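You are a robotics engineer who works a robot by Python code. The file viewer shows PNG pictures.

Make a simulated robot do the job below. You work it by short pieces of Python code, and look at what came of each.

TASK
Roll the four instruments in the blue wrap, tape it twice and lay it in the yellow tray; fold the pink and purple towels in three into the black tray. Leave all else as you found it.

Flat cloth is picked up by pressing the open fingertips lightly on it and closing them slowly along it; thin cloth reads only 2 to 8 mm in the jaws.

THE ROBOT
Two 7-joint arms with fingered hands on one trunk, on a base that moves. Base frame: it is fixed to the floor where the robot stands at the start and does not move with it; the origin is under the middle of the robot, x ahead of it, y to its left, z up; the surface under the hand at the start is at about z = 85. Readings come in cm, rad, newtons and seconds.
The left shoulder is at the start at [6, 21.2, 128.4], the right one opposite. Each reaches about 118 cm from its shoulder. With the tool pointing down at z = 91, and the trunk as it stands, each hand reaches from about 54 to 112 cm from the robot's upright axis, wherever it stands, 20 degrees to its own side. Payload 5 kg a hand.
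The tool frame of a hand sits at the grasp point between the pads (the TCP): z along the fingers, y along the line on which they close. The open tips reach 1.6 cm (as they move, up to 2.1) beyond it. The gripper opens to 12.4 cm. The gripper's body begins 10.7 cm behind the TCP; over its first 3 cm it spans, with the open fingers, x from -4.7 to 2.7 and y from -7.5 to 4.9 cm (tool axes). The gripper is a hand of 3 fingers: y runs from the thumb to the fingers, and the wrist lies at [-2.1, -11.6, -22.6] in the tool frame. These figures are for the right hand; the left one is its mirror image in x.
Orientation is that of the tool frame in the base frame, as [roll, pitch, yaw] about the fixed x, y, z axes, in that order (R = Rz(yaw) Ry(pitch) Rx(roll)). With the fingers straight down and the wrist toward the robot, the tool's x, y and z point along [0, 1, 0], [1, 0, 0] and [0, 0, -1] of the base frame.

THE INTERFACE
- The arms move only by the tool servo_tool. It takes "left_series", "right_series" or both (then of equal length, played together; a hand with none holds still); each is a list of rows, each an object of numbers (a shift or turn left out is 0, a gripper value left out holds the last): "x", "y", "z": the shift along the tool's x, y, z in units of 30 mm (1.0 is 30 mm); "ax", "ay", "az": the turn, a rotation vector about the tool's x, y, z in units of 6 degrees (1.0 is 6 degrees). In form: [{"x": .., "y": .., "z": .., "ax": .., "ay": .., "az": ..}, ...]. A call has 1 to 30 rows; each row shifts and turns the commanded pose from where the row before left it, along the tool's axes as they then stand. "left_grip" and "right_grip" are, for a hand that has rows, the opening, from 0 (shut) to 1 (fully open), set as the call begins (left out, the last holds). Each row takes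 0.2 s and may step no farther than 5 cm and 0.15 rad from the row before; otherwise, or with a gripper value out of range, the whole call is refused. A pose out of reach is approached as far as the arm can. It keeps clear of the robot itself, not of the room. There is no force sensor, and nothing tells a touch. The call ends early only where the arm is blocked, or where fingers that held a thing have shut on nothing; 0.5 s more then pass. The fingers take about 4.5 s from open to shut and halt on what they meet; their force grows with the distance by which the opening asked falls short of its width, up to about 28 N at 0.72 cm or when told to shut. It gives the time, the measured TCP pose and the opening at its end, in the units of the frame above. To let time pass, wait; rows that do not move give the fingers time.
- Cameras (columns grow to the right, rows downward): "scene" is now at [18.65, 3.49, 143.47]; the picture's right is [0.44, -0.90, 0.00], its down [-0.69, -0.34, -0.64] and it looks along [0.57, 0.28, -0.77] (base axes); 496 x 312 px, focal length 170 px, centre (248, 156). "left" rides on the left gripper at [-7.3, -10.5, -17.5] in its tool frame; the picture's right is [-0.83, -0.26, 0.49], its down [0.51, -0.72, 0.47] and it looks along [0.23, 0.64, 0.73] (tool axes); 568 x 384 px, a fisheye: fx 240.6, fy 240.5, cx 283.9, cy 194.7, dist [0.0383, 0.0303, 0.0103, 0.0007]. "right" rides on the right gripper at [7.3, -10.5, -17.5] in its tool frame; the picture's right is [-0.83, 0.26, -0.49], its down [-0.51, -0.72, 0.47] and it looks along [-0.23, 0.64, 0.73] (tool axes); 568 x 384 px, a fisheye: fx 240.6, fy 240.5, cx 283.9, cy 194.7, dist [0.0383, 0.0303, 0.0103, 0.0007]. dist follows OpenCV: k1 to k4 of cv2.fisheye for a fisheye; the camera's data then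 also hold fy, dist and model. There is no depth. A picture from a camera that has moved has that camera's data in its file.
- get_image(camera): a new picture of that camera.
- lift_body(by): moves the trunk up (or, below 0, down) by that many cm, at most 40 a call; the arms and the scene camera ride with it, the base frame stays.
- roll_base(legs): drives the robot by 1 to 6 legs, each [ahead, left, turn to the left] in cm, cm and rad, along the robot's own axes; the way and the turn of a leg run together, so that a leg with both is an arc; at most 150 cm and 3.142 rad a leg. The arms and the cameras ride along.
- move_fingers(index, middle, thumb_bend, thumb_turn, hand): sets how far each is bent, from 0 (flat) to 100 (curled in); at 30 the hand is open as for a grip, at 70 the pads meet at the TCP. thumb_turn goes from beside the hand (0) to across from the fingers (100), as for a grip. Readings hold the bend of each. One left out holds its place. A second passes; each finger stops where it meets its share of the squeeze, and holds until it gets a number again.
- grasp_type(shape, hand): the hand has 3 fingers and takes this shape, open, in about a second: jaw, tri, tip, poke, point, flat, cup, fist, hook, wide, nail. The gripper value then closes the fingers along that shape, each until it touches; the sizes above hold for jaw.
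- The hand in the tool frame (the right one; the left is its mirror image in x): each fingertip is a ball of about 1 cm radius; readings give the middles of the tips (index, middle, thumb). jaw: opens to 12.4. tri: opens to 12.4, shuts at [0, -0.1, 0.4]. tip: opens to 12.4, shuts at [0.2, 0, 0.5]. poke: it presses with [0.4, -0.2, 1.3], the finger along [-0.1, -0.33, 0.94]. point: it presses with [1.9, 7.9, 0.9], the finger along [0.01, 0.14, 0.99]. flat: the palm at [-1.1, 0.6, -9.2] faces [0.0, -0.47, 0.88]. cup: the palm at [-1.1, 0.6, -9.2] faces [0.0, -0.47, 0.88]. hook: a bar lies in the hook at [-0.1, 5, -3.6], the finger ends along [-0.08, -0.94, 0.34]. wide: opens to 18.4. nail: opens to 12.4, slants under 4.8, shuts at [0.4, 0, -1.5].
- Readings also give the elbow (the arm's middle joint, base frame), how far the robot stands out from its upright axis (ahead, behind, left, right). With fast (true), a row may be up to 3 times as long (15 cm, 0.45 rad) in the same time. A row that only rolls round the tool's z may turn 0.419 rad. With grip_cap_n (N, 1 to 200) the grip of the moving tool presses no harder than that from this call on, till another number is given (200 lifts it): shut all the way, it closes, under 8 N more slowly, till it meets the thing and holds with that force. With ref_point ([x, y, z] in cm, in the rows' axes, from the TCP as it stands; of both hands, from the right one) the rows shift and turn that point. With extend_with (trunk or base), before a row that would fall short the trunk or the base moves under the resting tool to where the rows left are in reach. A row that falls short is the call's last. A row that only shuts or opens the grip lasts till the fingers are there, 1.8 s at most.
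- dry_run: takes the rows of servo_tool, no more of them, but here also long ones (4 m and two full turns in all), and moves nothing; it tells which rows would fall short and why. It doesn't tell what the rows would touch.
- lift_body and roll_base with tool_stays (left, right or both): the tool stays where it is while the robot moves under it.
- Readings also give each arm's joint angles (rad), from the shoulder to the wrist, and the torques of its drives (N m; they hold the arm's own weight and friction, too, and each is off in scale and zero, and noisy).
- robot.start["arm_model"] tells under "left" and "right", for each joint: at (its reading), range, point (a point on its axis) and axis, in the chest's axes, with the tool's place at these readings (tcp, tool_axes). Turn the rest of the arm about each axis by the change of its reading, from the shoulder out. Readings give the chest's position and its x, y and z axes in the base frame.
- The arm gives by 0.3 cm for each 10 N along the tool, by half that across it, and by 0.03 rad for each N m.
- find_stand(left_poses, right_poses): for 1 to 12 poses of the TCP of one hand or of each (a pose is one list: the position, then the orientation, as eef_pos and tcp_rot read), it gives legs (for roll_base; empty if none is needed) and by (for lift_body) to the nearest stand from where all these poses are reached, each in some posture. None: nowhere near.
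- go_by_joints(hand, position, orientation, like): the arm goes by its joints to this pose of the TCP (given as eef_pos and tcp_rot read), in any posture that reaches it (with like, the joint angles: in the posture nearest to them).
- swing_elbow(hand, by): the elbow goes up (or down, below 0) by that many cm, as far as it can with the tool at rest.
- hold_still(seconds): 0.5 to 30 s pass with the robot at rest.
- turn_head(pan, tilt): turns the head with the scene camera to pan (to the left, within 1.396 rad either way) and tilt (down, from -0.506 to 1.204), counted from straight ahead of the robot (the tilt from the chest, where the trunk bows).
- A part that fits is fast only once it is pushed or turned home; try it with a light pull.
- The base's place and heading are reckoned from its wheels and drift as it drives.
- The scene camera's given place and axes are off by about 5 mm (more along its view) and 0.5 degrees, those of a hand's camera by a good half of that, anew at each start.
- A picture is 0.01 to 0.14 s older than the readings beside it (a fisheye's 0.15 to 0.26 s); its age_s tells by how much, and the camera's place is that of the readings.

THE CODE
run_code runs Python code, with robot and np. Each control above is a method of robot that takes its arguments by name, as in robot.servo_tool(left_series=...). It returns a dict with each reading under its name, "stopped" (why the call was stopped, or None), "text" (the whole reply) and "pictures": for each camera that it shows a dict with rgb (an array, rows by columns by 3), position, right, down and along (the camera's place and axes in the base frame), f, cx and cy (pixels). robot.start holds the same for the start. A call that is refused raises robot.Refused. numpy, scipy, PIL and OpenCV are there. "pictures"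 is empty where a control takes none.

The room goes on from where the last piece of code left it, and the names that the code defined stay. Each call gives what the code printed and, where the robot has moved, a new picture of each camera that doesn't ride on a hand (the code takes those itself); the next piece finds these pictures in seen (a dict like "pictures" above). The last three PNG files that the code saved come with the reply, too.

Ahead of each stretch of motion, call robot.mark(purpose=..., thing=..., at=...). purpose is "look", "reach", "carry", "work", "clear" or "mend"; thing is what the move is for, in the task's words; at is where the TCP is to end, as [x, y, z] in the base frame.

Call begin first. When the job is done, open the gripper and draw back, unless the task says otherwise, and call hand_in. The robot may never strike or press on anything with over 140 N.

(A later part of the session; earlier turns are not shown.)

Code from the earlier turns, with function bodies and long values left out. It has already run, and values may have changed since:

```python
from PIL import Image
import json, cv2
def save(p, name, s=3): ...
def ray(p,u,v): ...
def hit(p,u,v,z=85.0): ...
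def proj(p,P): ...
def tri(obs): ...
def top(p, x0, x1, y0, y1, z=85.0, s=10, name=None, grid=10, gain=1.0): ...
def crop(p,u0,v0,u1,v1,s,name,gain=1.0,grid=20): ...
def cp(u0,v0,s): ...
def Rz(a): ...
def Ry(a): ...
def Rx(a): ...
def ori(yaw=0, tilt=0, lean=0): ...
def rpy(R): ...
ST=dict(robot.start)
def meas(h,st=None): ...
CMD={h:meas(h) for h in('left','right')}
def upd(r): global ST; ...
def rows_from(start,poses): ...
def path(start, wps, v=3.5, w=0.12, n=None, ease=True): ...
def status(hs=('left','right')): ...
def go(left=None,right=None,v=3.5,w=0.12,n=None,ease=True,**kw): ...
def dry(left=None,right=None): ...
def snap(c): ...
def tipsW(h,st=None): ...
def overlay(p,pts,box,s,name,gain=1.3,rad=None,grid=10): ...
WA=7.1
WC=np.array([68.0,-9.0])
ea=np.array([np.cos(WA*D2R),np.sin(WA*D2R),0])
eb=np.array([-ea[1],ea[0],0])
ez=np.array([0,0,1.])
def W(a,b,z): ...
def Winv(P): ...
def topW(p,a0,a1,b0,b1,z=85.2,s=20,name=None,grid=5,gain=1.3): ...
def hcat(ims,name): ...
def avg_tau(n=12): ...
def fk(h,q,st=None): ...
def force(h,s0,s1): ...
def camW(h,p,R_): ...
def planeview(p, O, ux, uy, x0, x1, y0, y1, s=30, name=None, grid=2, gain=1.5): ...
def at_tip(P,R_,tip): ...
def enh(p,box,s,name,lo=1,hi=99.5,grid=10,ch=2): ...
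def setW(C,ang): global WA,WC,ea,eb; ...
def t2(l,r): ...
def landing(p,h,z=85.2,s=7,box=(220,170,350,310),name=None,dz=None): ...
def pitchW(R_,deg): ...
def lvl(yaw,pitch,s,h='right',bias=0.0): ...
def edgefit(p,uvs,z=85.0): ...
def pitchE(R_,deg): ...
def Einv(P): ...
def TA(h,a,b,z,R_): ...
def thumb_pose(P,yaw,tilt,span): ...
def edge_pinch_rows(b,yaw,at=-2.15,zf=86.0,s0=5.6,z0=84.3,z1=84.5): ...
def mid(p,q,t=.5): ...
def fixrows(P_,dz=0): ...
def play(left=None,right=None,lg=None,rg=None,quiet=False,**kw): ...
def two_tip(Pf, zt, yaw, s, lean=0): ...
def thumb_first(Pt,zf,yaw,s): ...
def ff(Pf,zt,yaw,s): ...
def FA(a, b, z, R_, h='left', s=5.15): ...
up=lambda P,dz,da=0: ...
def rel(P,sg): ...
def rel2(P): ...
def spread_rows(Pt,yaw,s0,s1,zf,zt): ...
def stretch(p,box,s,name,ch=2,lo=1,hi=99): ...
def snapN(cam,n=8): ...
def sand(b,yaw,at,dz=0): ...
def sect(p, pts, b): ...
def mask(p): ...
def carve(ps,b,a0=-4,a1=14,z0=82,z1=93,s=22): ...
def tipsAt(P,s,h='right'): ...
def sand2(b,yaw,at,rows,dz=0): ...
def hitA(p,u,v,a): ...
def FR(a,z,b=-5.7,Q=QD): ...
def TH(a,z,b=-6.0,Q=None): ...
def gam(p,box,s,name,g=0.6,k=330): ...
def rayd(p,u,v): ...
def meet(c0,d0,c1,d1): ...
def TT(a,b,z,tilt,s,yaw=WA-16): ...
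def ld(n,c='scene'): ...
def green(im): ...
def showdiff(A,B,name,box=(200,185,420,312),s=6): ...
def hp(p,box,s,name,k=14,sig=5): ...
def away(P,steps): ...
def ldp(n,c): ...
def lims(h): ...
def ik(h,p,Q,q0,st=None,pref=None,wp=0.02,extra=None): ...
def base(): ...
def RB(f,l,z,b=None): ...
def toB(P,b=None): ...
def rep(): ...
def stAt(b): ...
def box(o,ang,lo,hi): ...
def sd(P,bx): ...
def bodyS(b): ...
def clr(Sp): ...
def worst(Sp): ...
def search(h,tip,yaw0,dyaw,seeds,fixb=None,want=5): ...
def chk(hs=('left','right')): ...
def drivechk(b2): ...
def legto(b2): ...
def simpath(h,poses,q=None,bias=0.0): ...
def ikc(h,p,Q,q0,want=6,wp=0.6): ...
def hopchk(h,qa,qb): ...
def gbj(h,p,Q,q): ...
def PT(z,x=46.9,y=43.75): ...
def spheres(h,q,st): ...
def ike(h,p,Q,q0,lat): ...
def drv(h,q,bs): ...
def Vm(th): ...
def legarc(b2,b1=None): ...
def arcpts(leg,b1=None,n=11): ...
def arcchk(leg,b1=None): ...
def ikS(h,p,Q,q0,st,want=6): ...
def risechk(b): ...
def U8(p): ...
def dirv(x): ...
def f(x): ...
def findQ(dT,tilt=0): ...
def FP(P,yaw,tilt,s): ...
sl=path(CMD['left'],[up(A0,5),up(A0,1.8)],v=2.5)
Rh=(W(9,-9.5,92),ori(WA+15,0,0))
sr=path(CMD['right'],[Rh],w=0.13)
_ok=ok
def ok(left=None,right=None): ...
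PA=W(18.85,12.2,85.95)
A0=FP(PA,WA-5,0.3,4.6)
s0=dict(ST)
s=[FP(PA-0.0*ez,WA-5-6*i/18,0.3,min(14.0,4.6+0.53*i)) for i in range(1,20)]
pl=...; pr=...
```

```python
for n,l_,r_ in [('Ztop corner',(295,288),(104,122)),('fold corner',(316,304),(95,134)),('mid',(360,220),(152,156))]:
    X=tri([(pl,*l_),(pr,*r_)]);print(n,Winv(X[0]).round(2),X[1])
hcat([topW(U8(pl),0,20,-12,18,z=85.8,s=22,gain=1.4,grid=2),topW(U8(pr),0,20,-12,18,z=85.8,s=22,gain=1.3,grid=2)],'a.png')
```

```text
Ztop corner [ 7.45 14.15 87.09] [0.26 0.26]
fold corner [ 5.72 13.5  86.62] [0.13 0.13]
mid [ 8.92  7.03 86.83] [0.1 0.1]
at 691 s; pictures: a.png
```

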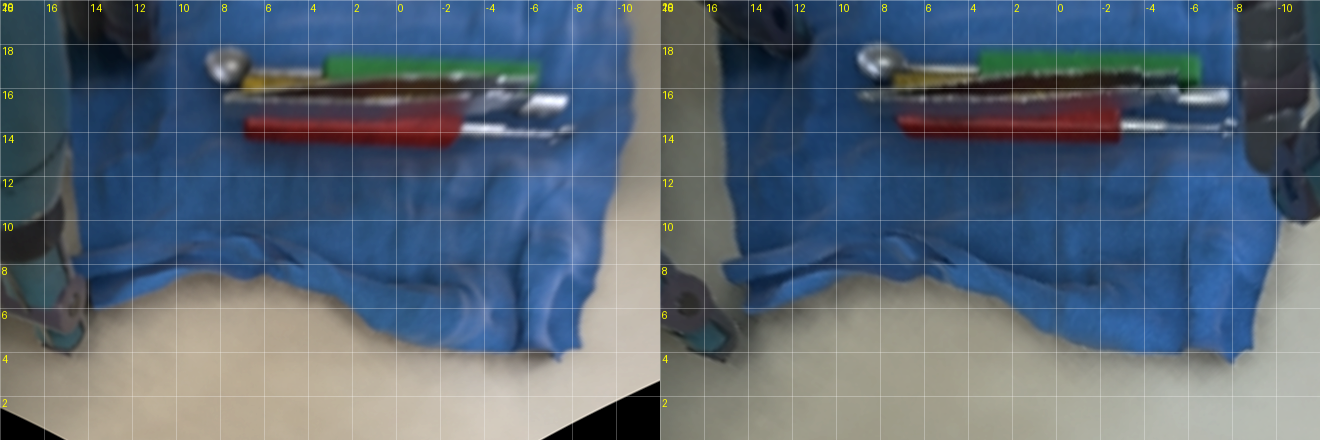

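```python
def bluemask(p):
    im=p['rgb'].astype(np.float32);return ((im[...,2]-im[...,0])/(im.sum(-1)+1)>0.13)
def hull_prof(ps_,b,a0,a1,z0=85,z1=89,st=0.1,mask=bluemask):
    A=np.arange(a0,a1,st);Z=np.arange(z0,z1,st);Aa,Zz=np.meshgrid(A,Z)
    P=np.r_[WC,0]+Aa[...,None]*ea+b*eb+Zz[...,None]*ez;out=np.zeros(Aa.shape+(3,),np.float32)
    for i,p in enumerate(ps_):
        uv=proj(p,P).astype(np.float32);out[...,i]=cv2.remap(mask(p).astype(np.float32),uv[...,0],uv[...,1],cv2.INTER_LINEAR)
    return out[::-1]
for z in(85.3,86.0,86.7):
    pass
ims=[]
for z in(85.3,86.1,86.9):
    a=np.array(topW(U8(pl),1,11,-11,16,z=z,s=36,gain=1.3,grid=2)).astype(float);b=np.array(topW(U8(pr),1,11,-11,16,z=z,s=36,gain=1.3,grid=2)).astype(float)
    ims.append(np.stack([a[...,0],b[...,0],b[...,0]],-1))
Image.fromarray(np.clip(np.vstack(ims),0,255).astype(np.uint8)).save('a.png')
print(Winv(pl['position']),Winv(pr['position']))
```

```text
[  0.35101705   8.37716462 103.77      ] [ -3.15192053  -5.09792085 109.53      ]
at 691 s; pictures: a.png
```

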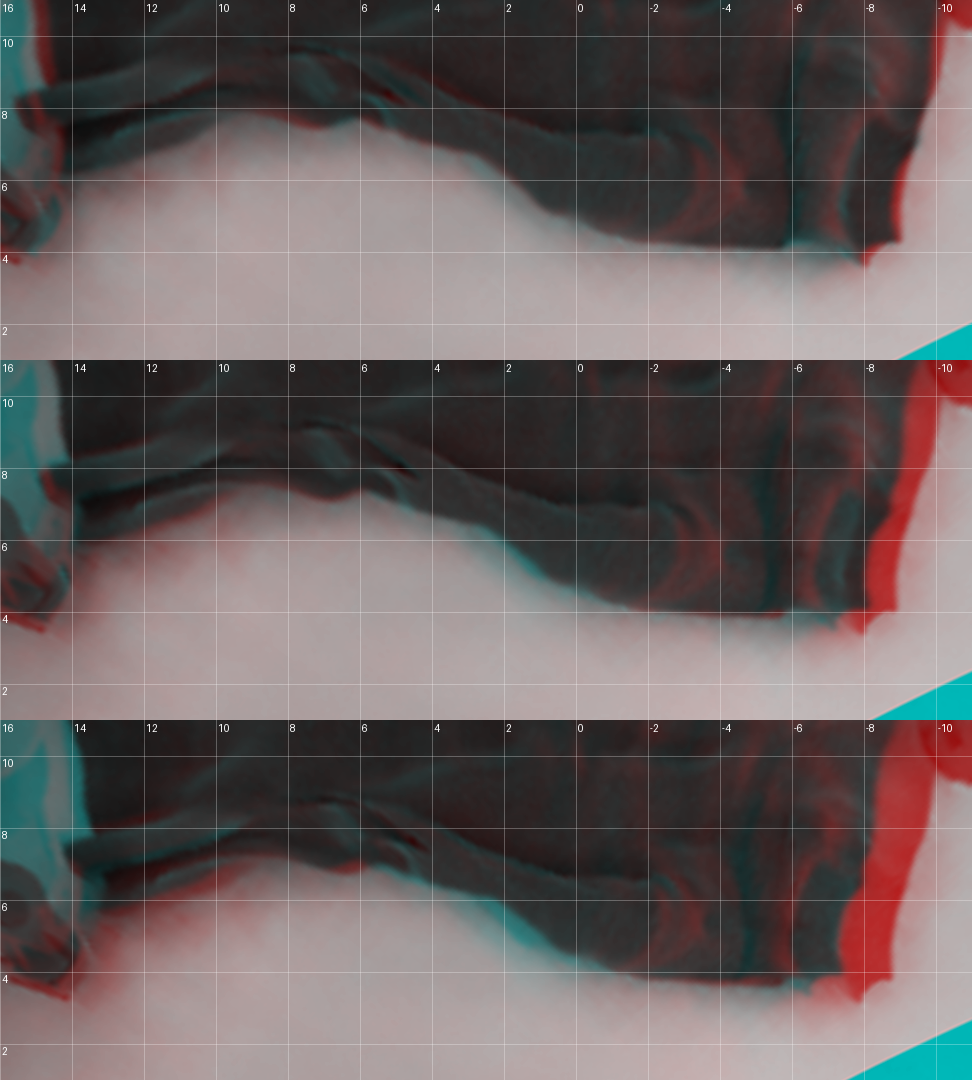

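```python
PA2=W(18.85,12.2,85.95)
# lift the thumb, bring it in over the hem
s=[FP(PA2,WA-11+1.2*i,-3.2*min(i,4),14.0) for i in range(1,4)]
play(left=s,quiet=True)
s=[FP(PA2,WA-7.4+0.9*i,-14,max(10.6,14.0-0.55*i)) for i in range(1,8)]
if ok(left=s):
    play(left=s,lg=0.69,quiet=True);print(Winv(tipsW('left')).round(2))
    s0=dict(ST)
    s=[FP(PA2-0.1*ez,WA-1,t,10.6) for t in(-9,-4,-1,0.8,0.8)]
    play(left=s,quiet=True);print(force('left',s0,ST),Winv(tipsW('left')).round(2))
    pr=snapN('right',6);gam(pr,(60,60,240,240),5,'r.png',g=1,k=330)
```

```text
[[19.01 11.32 86.02]
 [19.08 13.71 85.99]
 [ 8.92 12.34 88.65]]
[-3.8 -0.   7.3] [[18.98 11.36 86.05]
 [19.16 13.82 86.06]
 [ 8.55 12.32 86.01]]
at 695 s; pictures: scene, r.png
```

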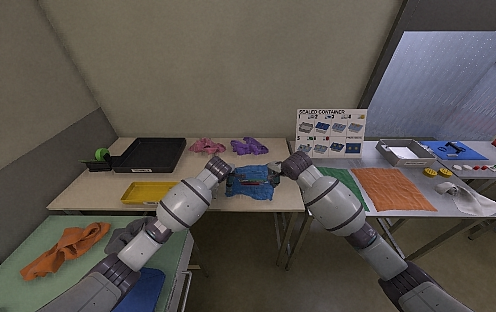

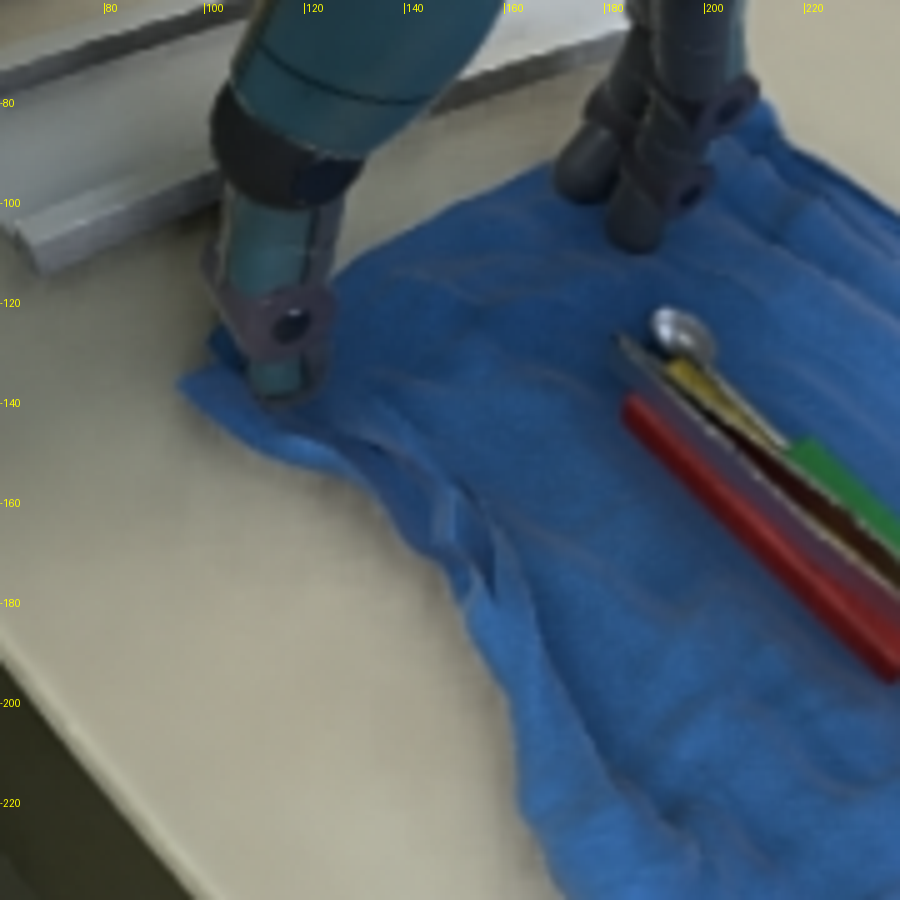

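```python
s=[FP(PA2-0.1*ez-0.06*ea*i,WA-1,0.8,min(14.3,10.6+0.53*i)) for i in range(1,10)]
play(left=s,lg=1.0,quiet=True);print(force('left',s0,ST),Winv(tipsW('left')).round(2))
pr=snapN('right',6);gam(pr,(50,60,240,260),5,'r.png',g=1,k=330)
pl=snapN('left',6);gam(pl,(260,160,480,384),4,'l.png',g=0.8,k=300)
```

```text
[-2.3  0.2  4.9] [[18.39 11.44 85.87]
 [18.7  13.69 85.84]
 [ 4.24 12.42 85.9 ]]
at 701 s; pictures: scene, r.png, l.png
```

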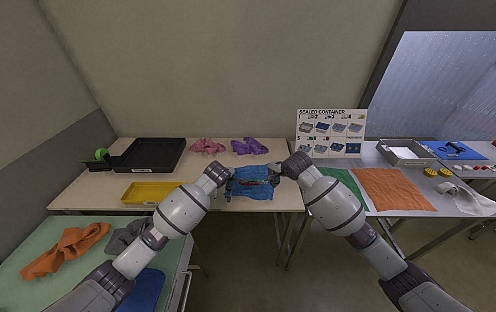

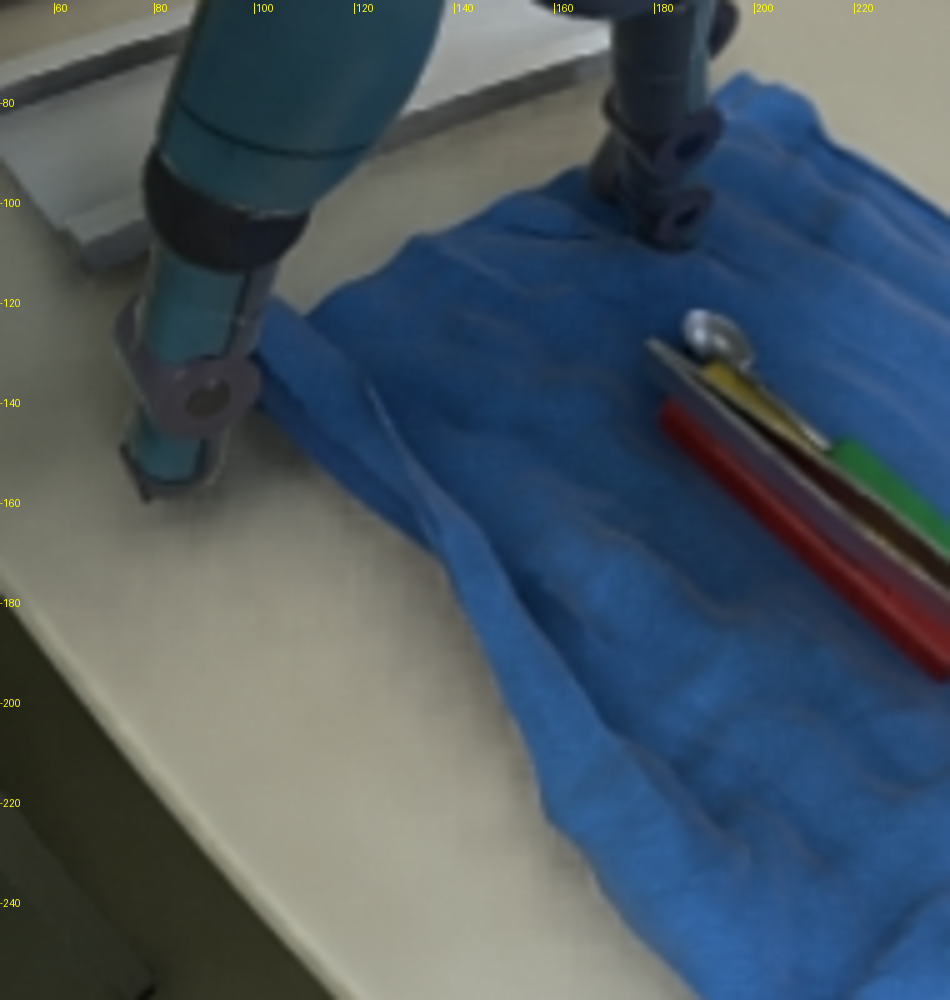

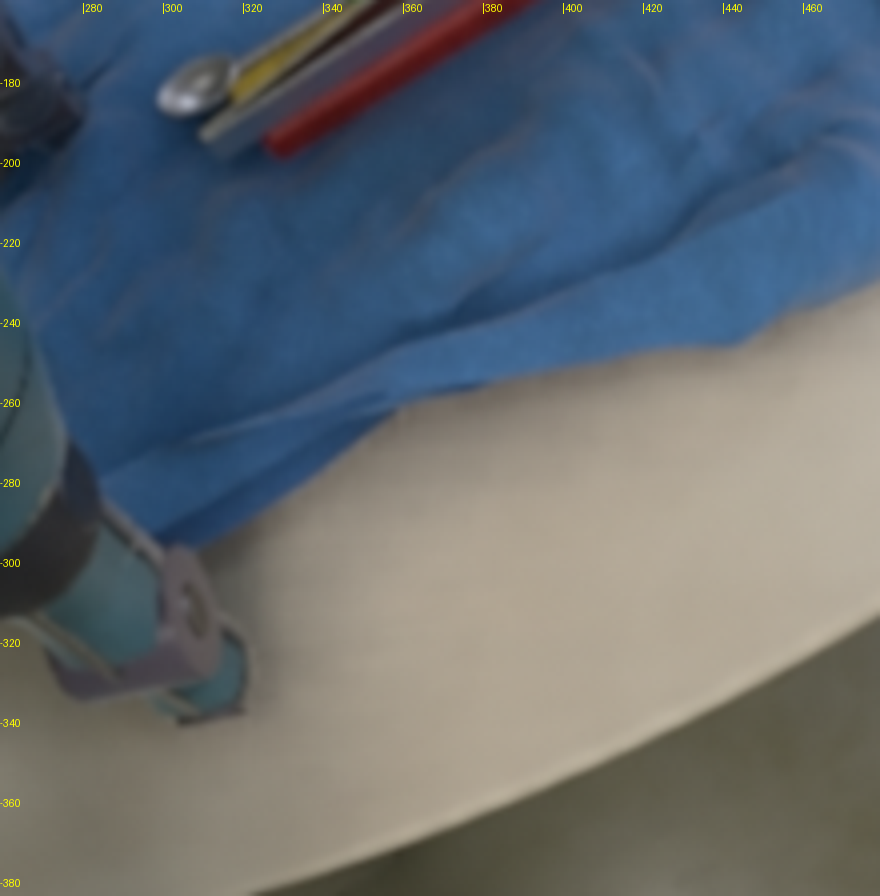

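```python
robot.mark(purpose='reach',thing='near edge of the blue wrap, left end',at=[float(x) for x in W(7.3,11.8,86.6)])
TH=W(4.3,12.1,86.05)
s=[thumb_pose(W(4.25,12.35,86.15),WA-2,5,14.3)]
play(left=s,quiet=True)
s=[thumb_pose(TH+0.1*ez,WA-3-0.4*i,min(5+1.5*i,12),max(6.6,14.3-0.55*i)) for i in range(1,15)]
sr=path(CMD['right'],[(W(8,-7,90),ori(WA+12,-6,0))],n=len(s))
if ok(s,sr):
    play(s,sr,lg=0.365,quiet=True)
    r=robot.grasp_type(shape='jaw',hand='right');upd(r)
    s=[thumb_pose(TH-0.05*ez,WA-8,t,6.6) for t in(8,4.5,4.5)]
    s0=dict(ST);play(left=s,quiet=True);print(force('left',s0,ST),Winv(tipsW('left')).round(2),ST['right_gripper_width'])
    pr=snapN('right',6);gam(pr,(60,60,240,240),5,'r.png',g=1,k=330)
    pl=snapN('left',6);gam(pl,(220,160,440,340),5,'l.png',g=0.8,k=300)
```

```text
[ 0.6 -0.3  0.7] [[10.87 10.38 86.43]
 [11.19 12.72 86.42]
 [ 4.51 12.08 86.1 ]] 11.57
at 712 s; pictures: scene, r.png, l.png
```

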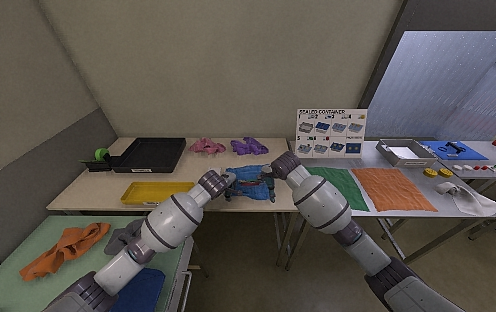

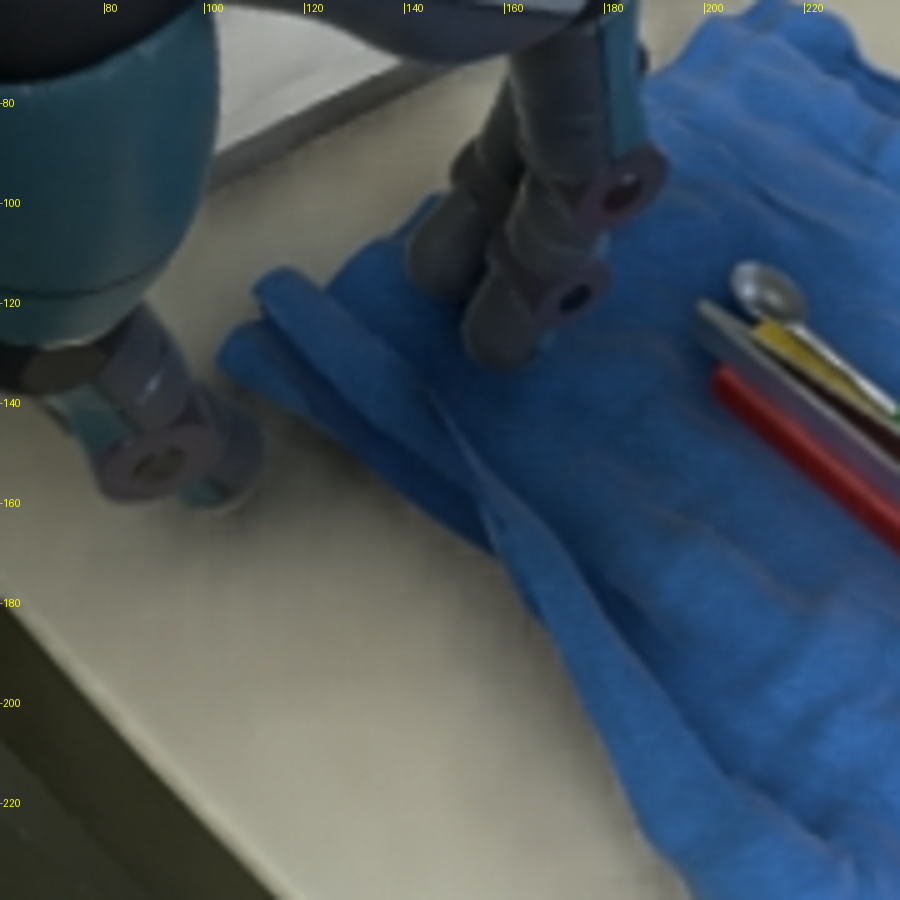

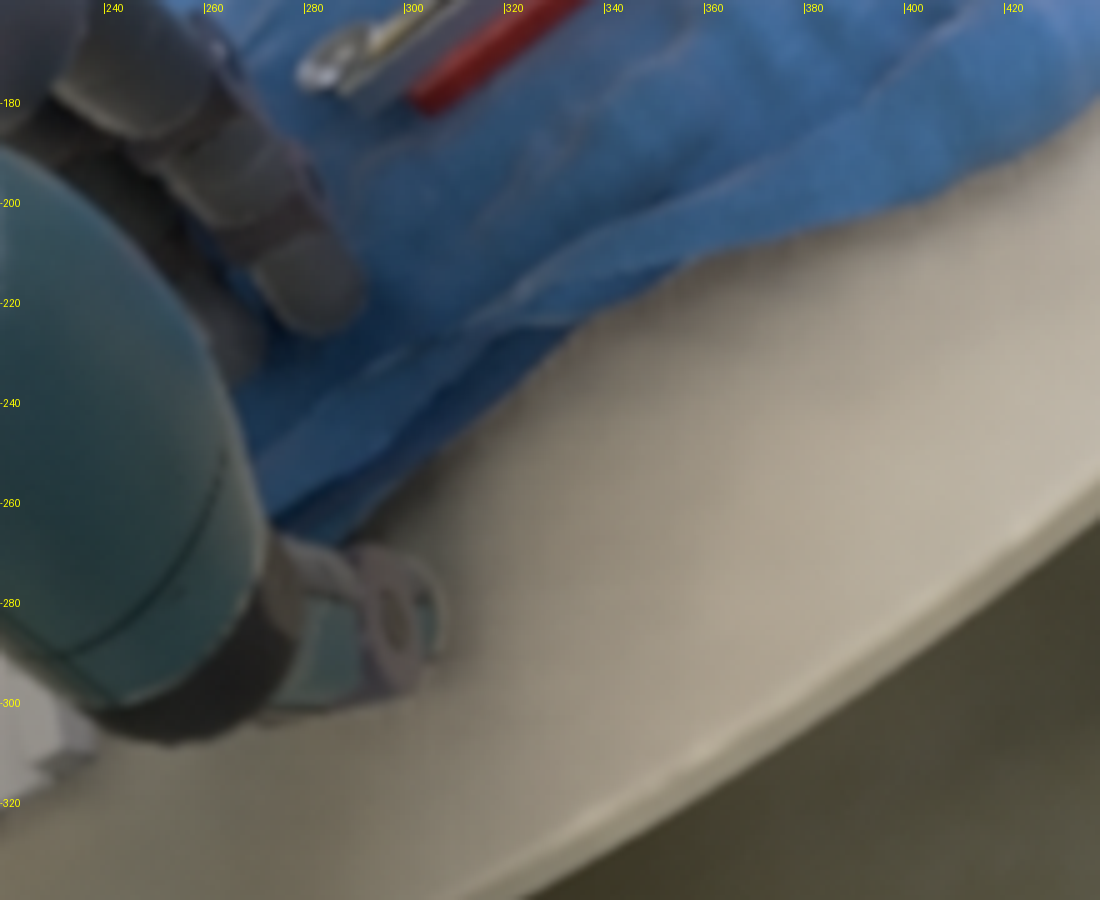

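```python
P0=CMD['left'];P1=(P0[0]+0.15*ea+0.08*ez,P0[1])
play(left=[P1]*11,lg=0,grip_cap_n=18,quiet=True);print(ST['left_gripper_width'],Winv(tipsW('left')).round(2))
pr=snapN('right',6);gam(pr,(60,60,300,330),4,'r.png',g=1,k=330)
pl=snapN('left',6);gam(pl,(220,120,500,340),4,'l.png',g=0.8,k=300)
topW(U8(pl),0,20,-12,18,z=85.4,s=30,gain=1.4,grid=2,name='a.png')
```

```text
0.0 [[ 7.95 10.46 86.18]
 [ 8.32 13.07 86.32]
 [ 7.34 11.88 86.34]]
at 720 s; pictures: scene, r.png, l.png, a.png
```

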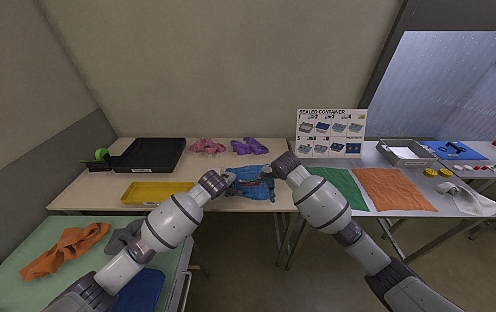

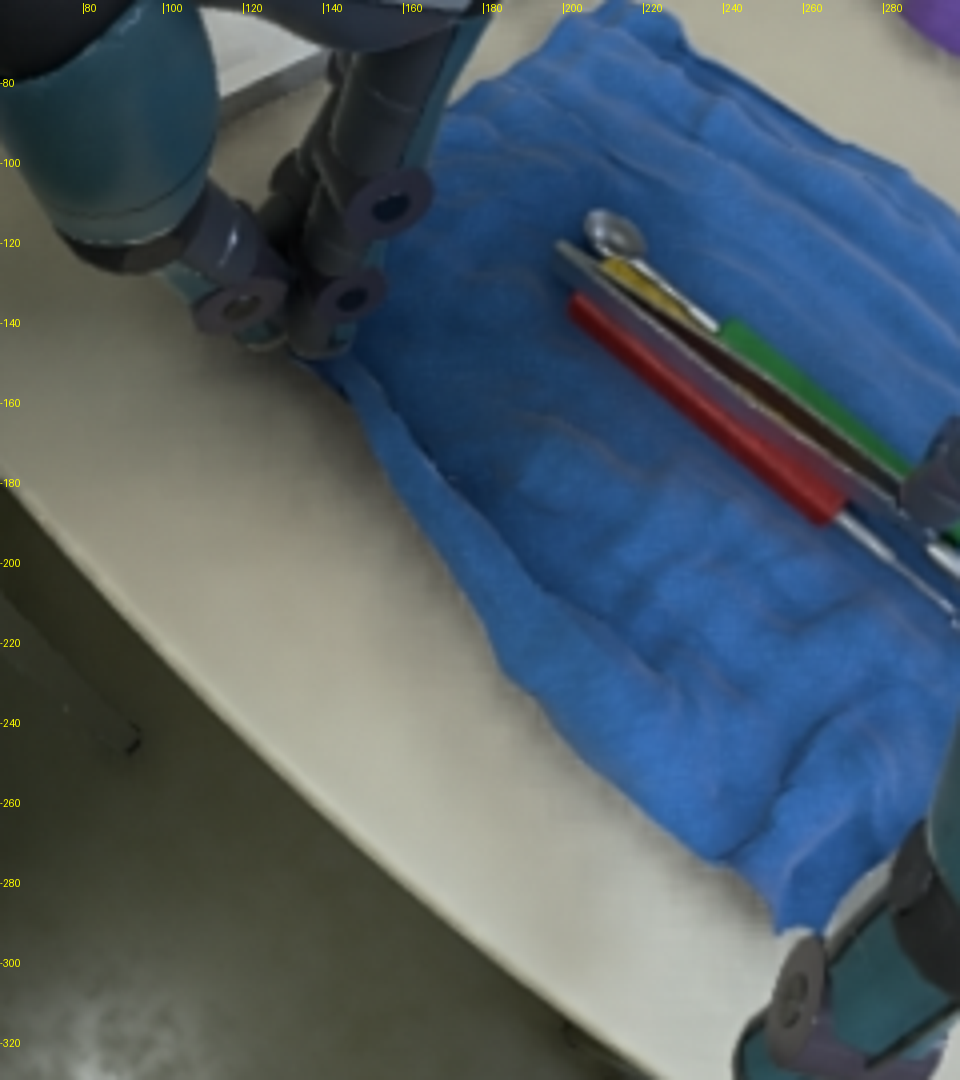

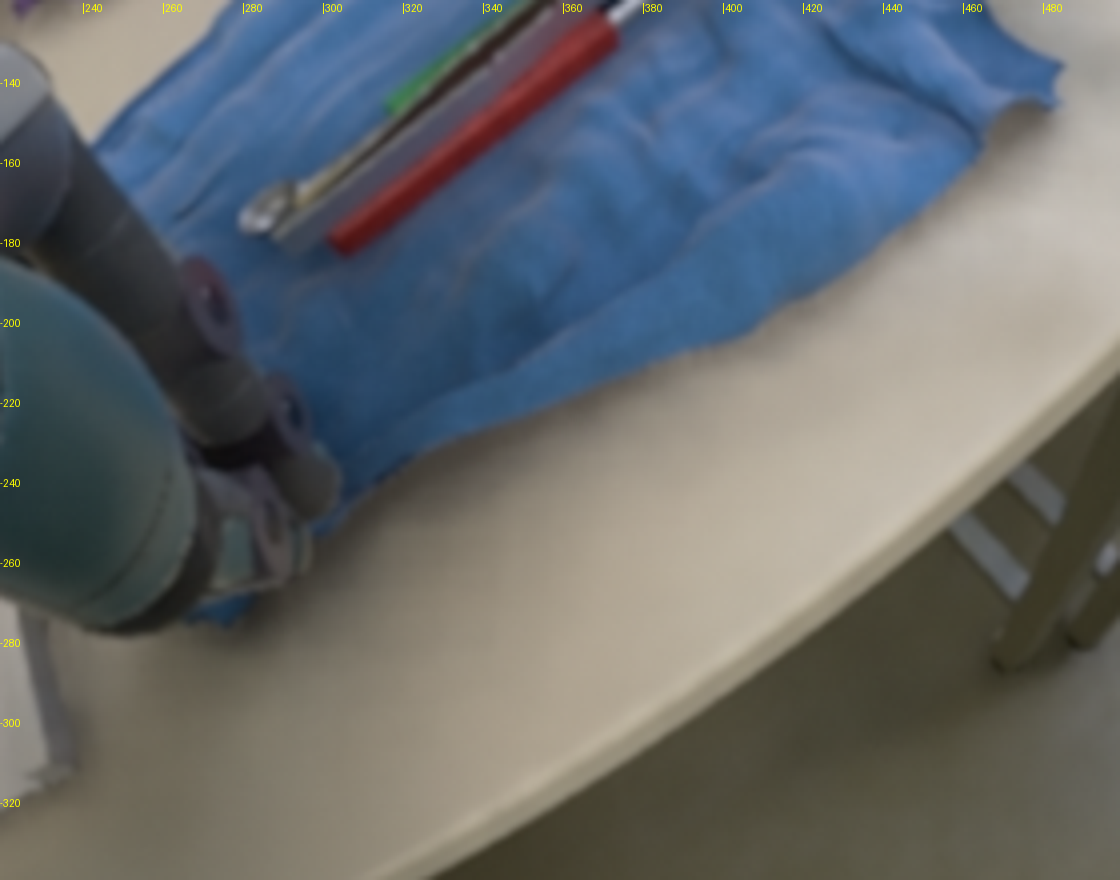

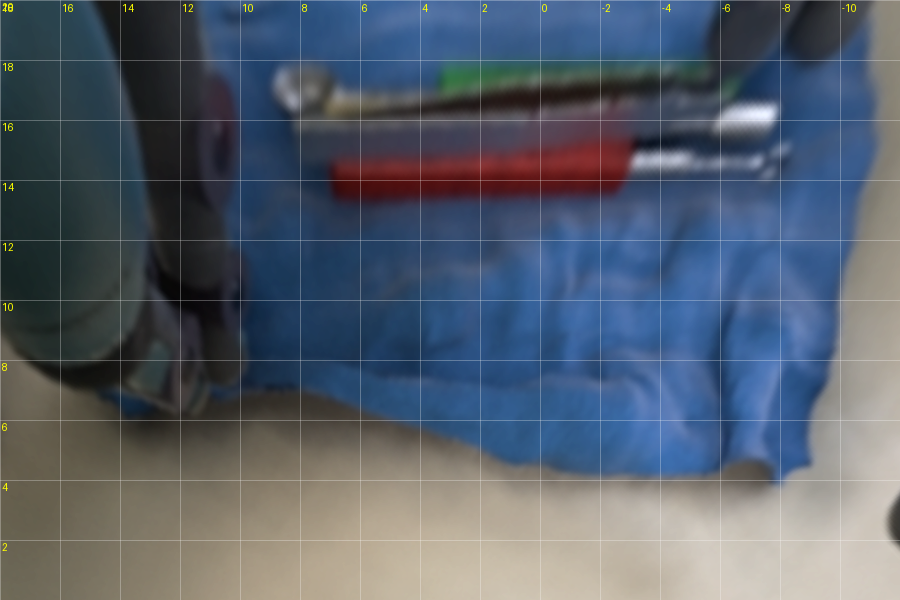

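```python
robot.mark(purpose='work',thing='blue wrap, drawn to the table rim to take its near edge',at=[float(x) for x in W(0.5,-6,86.5)])
PR=W(8.3,-6.3,85.85)
R0_=FP(PR,WA+10,-8,7.4)
sr=path(CMD['right'],[up(R0_,4),up(R0_,2.5)],n=12)
sl=path(CMD['left'],[up(P1,1.6,-0.6)],n=4)
if ok(sl,sr):
    play(sl,sr,rg=0.43,quiet=True);print(ST['left_gripper_width'],ST['right_gripper_width'],Winv(tipsW('right')).round(2))
    pr=snapN('right',6);gam(pr,(20,40,340,330),4,'r.png',g=1,k=330)
```

```text
0.0 5.28 [[ 8.14 -5.59 88.24]
 [ 8.55 -7.92 88.27]
 [ 1.12 -7.68 89.51]]
at 724 s; pictures: scene, r.png
```

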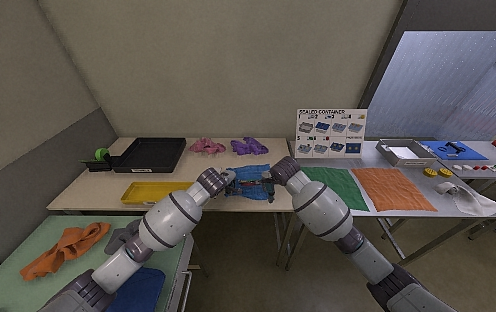

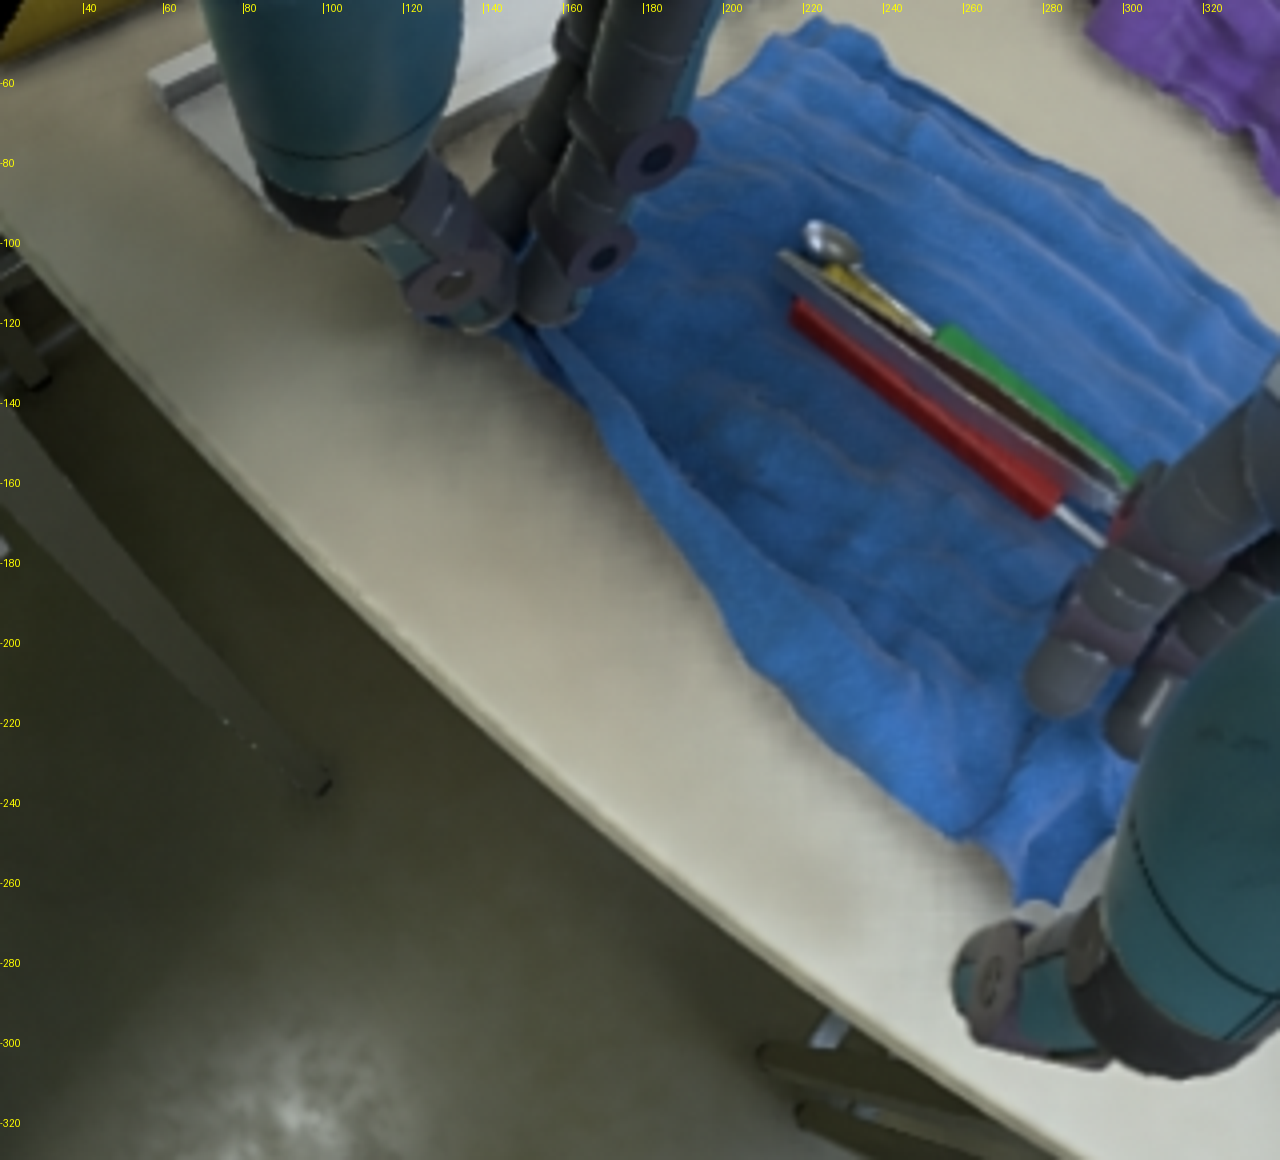

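```python
s0=dict(ST);play(right=path(CMD['right'],[R0_],v=1.0),quiet=True);print(force('right',s0,ST),Winv(tipsW('right')).round(2))
sr=path(CMD['right'],[up(R0_,0,-7.4)],n=9);sl=path(CMD['left'],[up(CMD['left'],0,-6.8)],n=9)
if ok(sl,sr):
    play(sl,sr,quiet=True);print(ST['left_gripper_width'],Winv(tipsW('right')).round(2))
    pr=snapN('right',6);gam(pr,(20,40,340,330),4,'r.png',g=1,k=330)
    pl=snapN('left',6);gam(pl,(260,60,540,300),4,'l.png',g=0.8,k=300)
    topW(U8(pl),-6,14,-12,18,z=85.3,s=30,gain=1.4,grid=2,name='a.png')
```

```text
[ 0.7 -0.2  4. ] [[ 8.13 -5.49 86.06]
 [ 8.64 -7.88 85.99]
 [ 1.2  -7.63 87.21]]
0.0 [[ 0.87 -5.39 86.02]
 [ 1.24 -7.78 85.98]
 [-6.2  -7.53 87.2 ]]
at 727 s; pictures: scene, r.png, l.png, a.png
```

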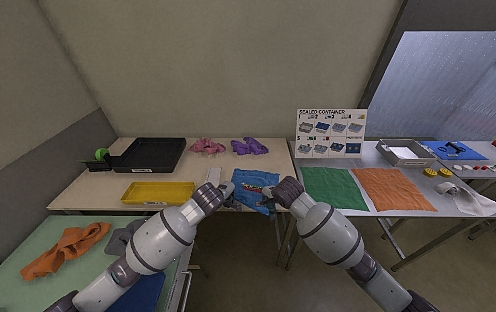

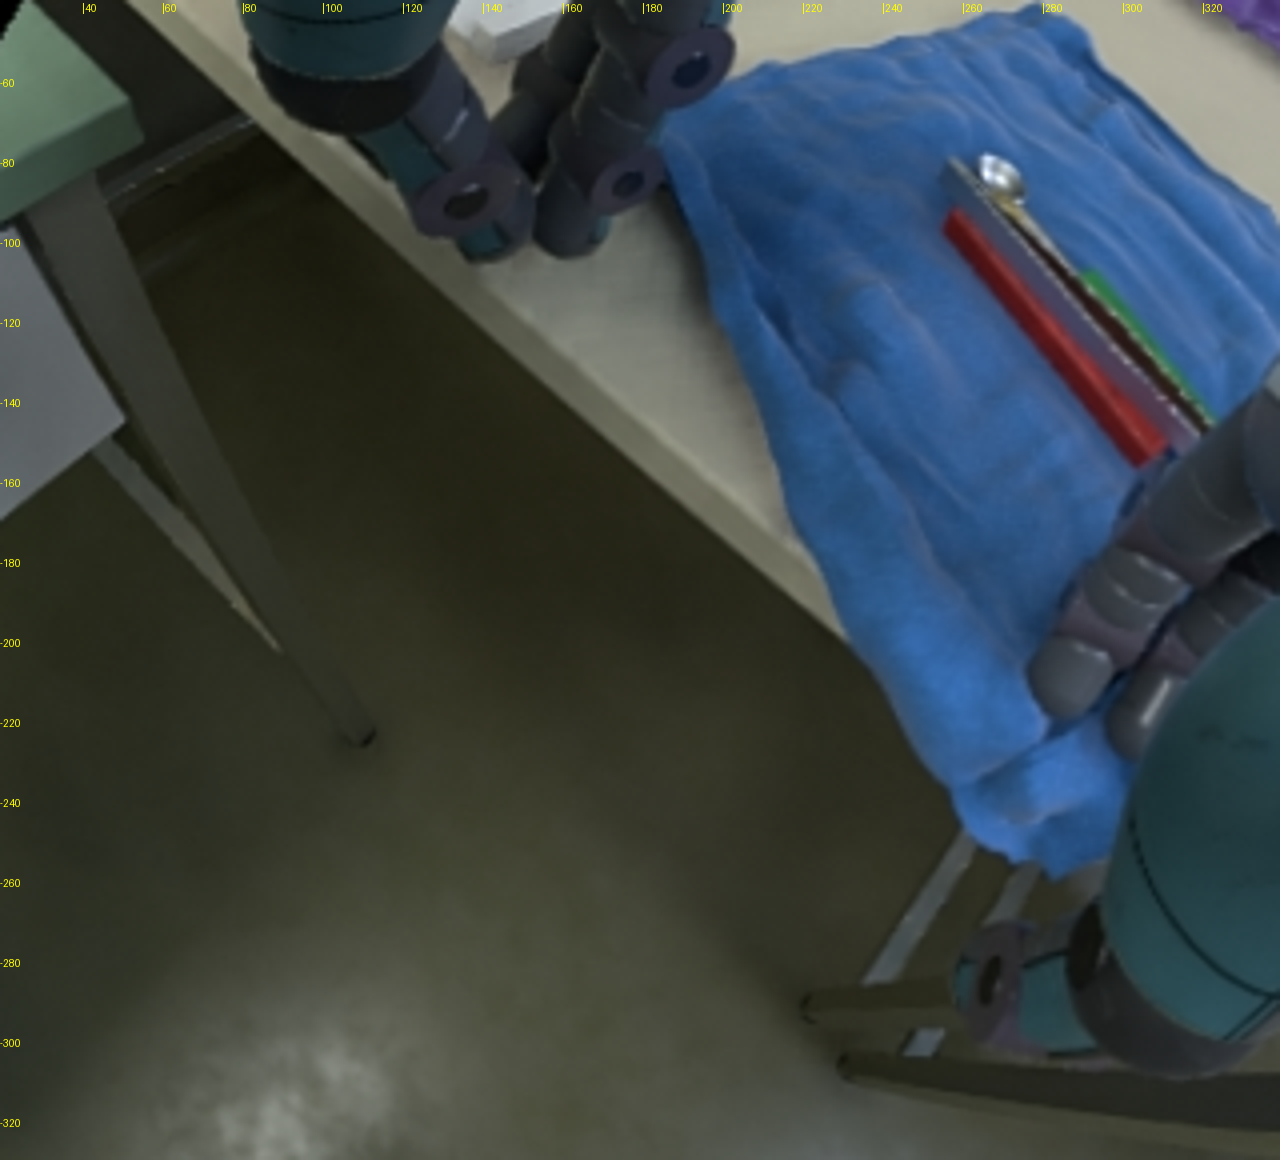

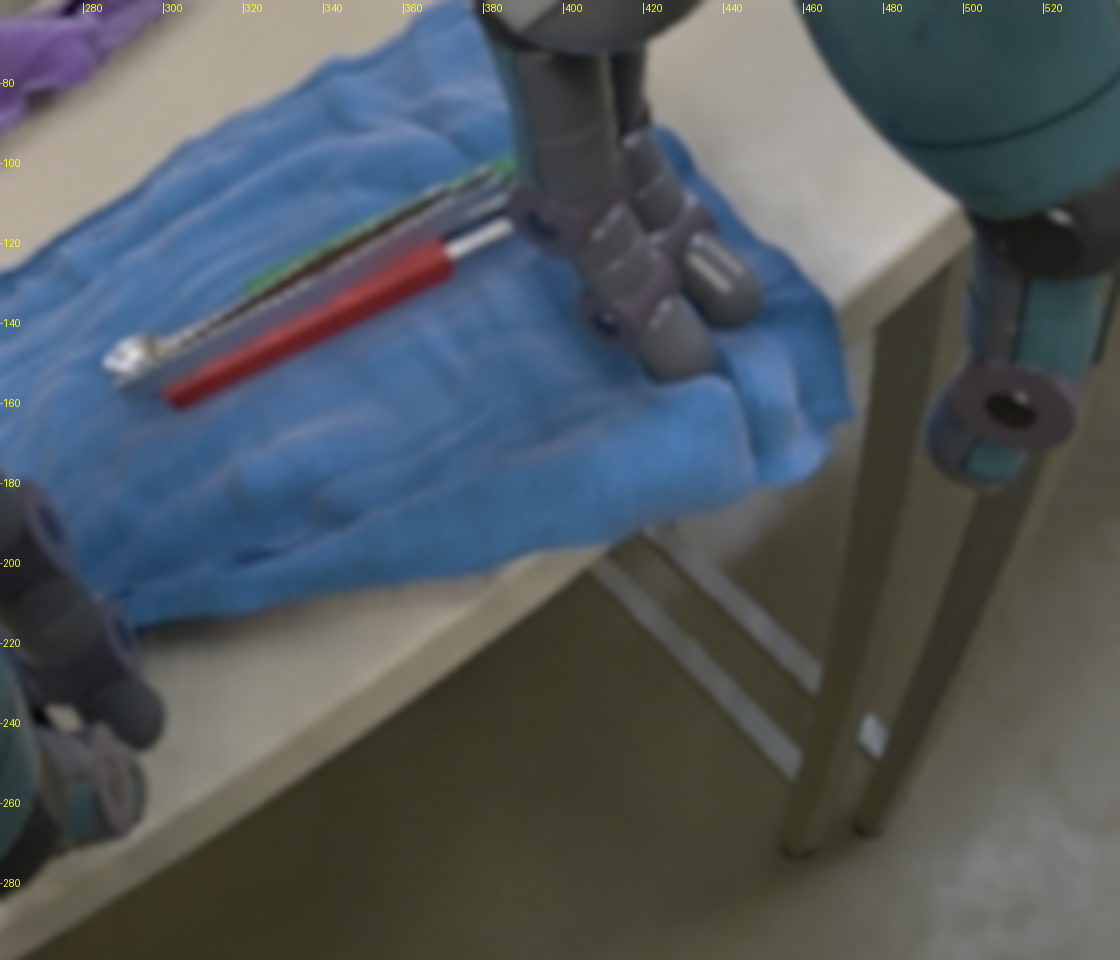

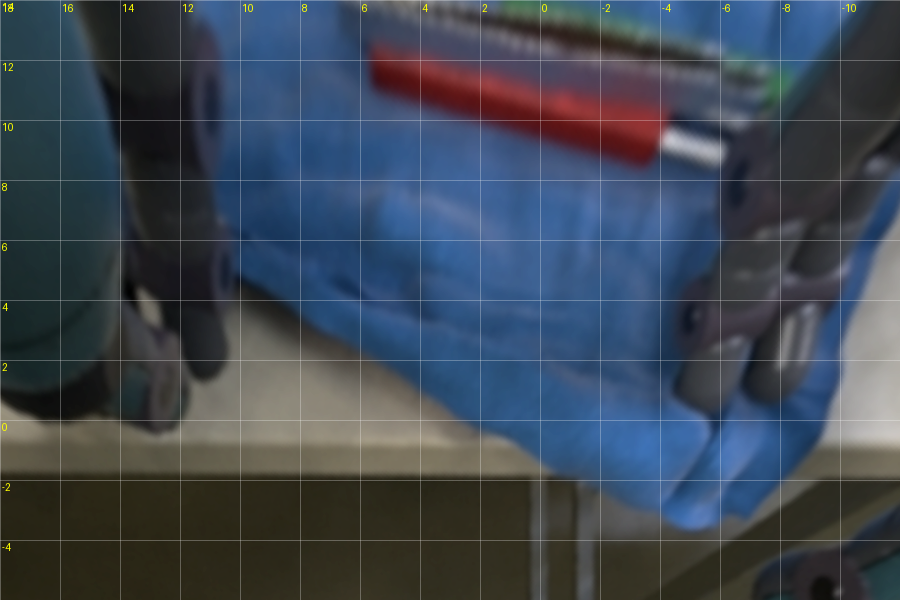

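```python
topW(U8(pr),-6,30,-14,20,z=85.4,s=28,gain=1.2,grid=2,name='a.png')
```

```text
at 727 s; pictures: a.png
```

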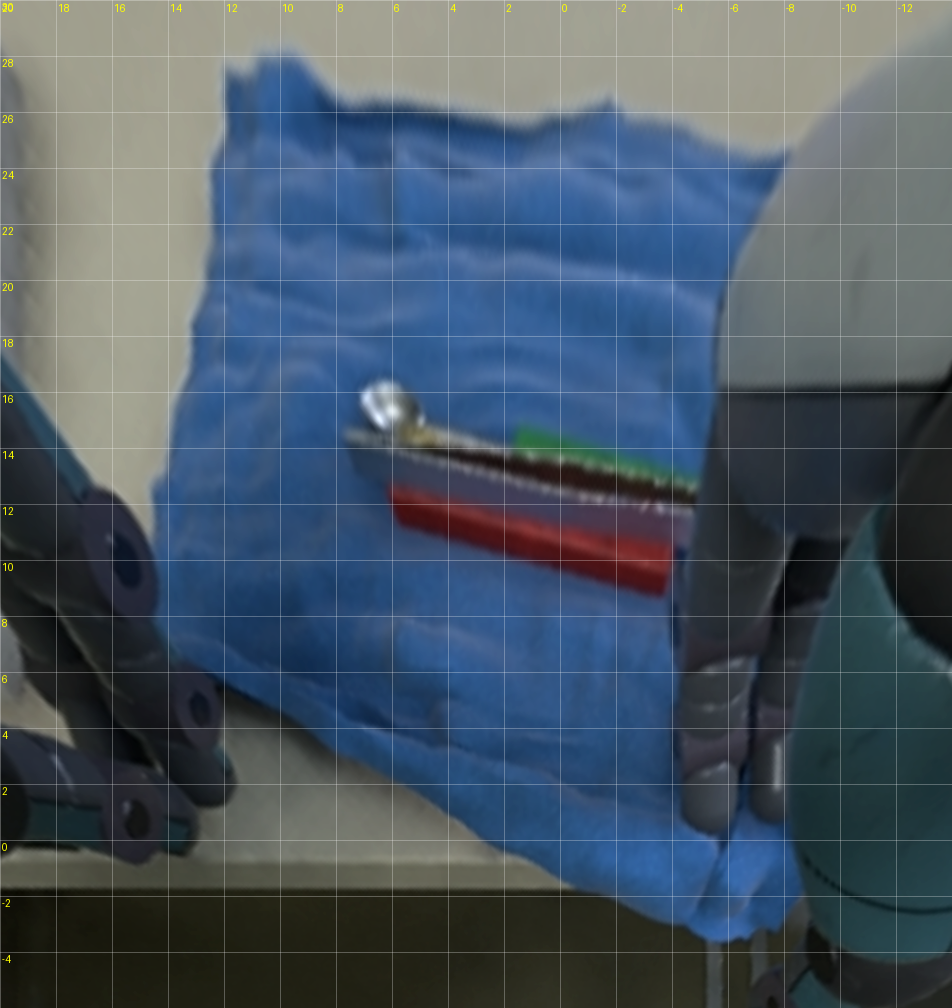

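```python
robot.mark(purpose='mend',thing='blue wrap, left side drawn to the table rim',at=[float(x) for x in W(-2,13,87)])
L0=FP(W(9.4,10.8,85.85),WA-8,-12,7.4)
sl=path(CMD['left'],[up(CMD['left'],1.5,1.5),up(L0,3.5),up(L0,1.5)],n=10)
if ok(sl):
    play(sl,lg=0.43,quiet=True)
    s0=dict(ST);play(left=path(CMD['left'],[L0],v=1.0),quiet=True);print(force('left',s0,ST),Winv(tipsW('left')).round(2))
    sl=path(CMD['left'],[FP(W(5.3,12.1,85.85),WA-6,-12,7.4),FP(W(1.1,12.4,85.85),WA-4,-12,7.4)],n=10)
    if ok(sl):
        play(sl,quiet=True);print(force('left',s0,ST),Winv(tipsW('left')).round(2))
        pr=snapN('right',6);gam(pr,(60,30,360,330),4,'r.png',g=1,k=330)
        pl=snapN('left',6);gam(pl,(220,60,540,340),4,'l.png',g=0.8,k=300)
        hcat([topW(U8(pl),-6,26,-13,18,z=85.3,s=20,gain=1.4,grid=2),topW(U8(pr),-6,26,-13,18,z=85.3,s=20,gain=1.2,grid=2)],'a.png')
```

```text
[ 2.4  0.9 -0.1] [[ 9.53  9.94 85.95]
 [10.06 12.35 85.97]
 [ 2.48 11.8  87.53]]
[0.3 1.1 4.8] [[ 1.08 11.61 86.01]
 [ 1.57 13.93 85.97]
 [-5.96 12.85 87.53]]
at 733 s; pictures: scene, r.png, l.png, a.png
```

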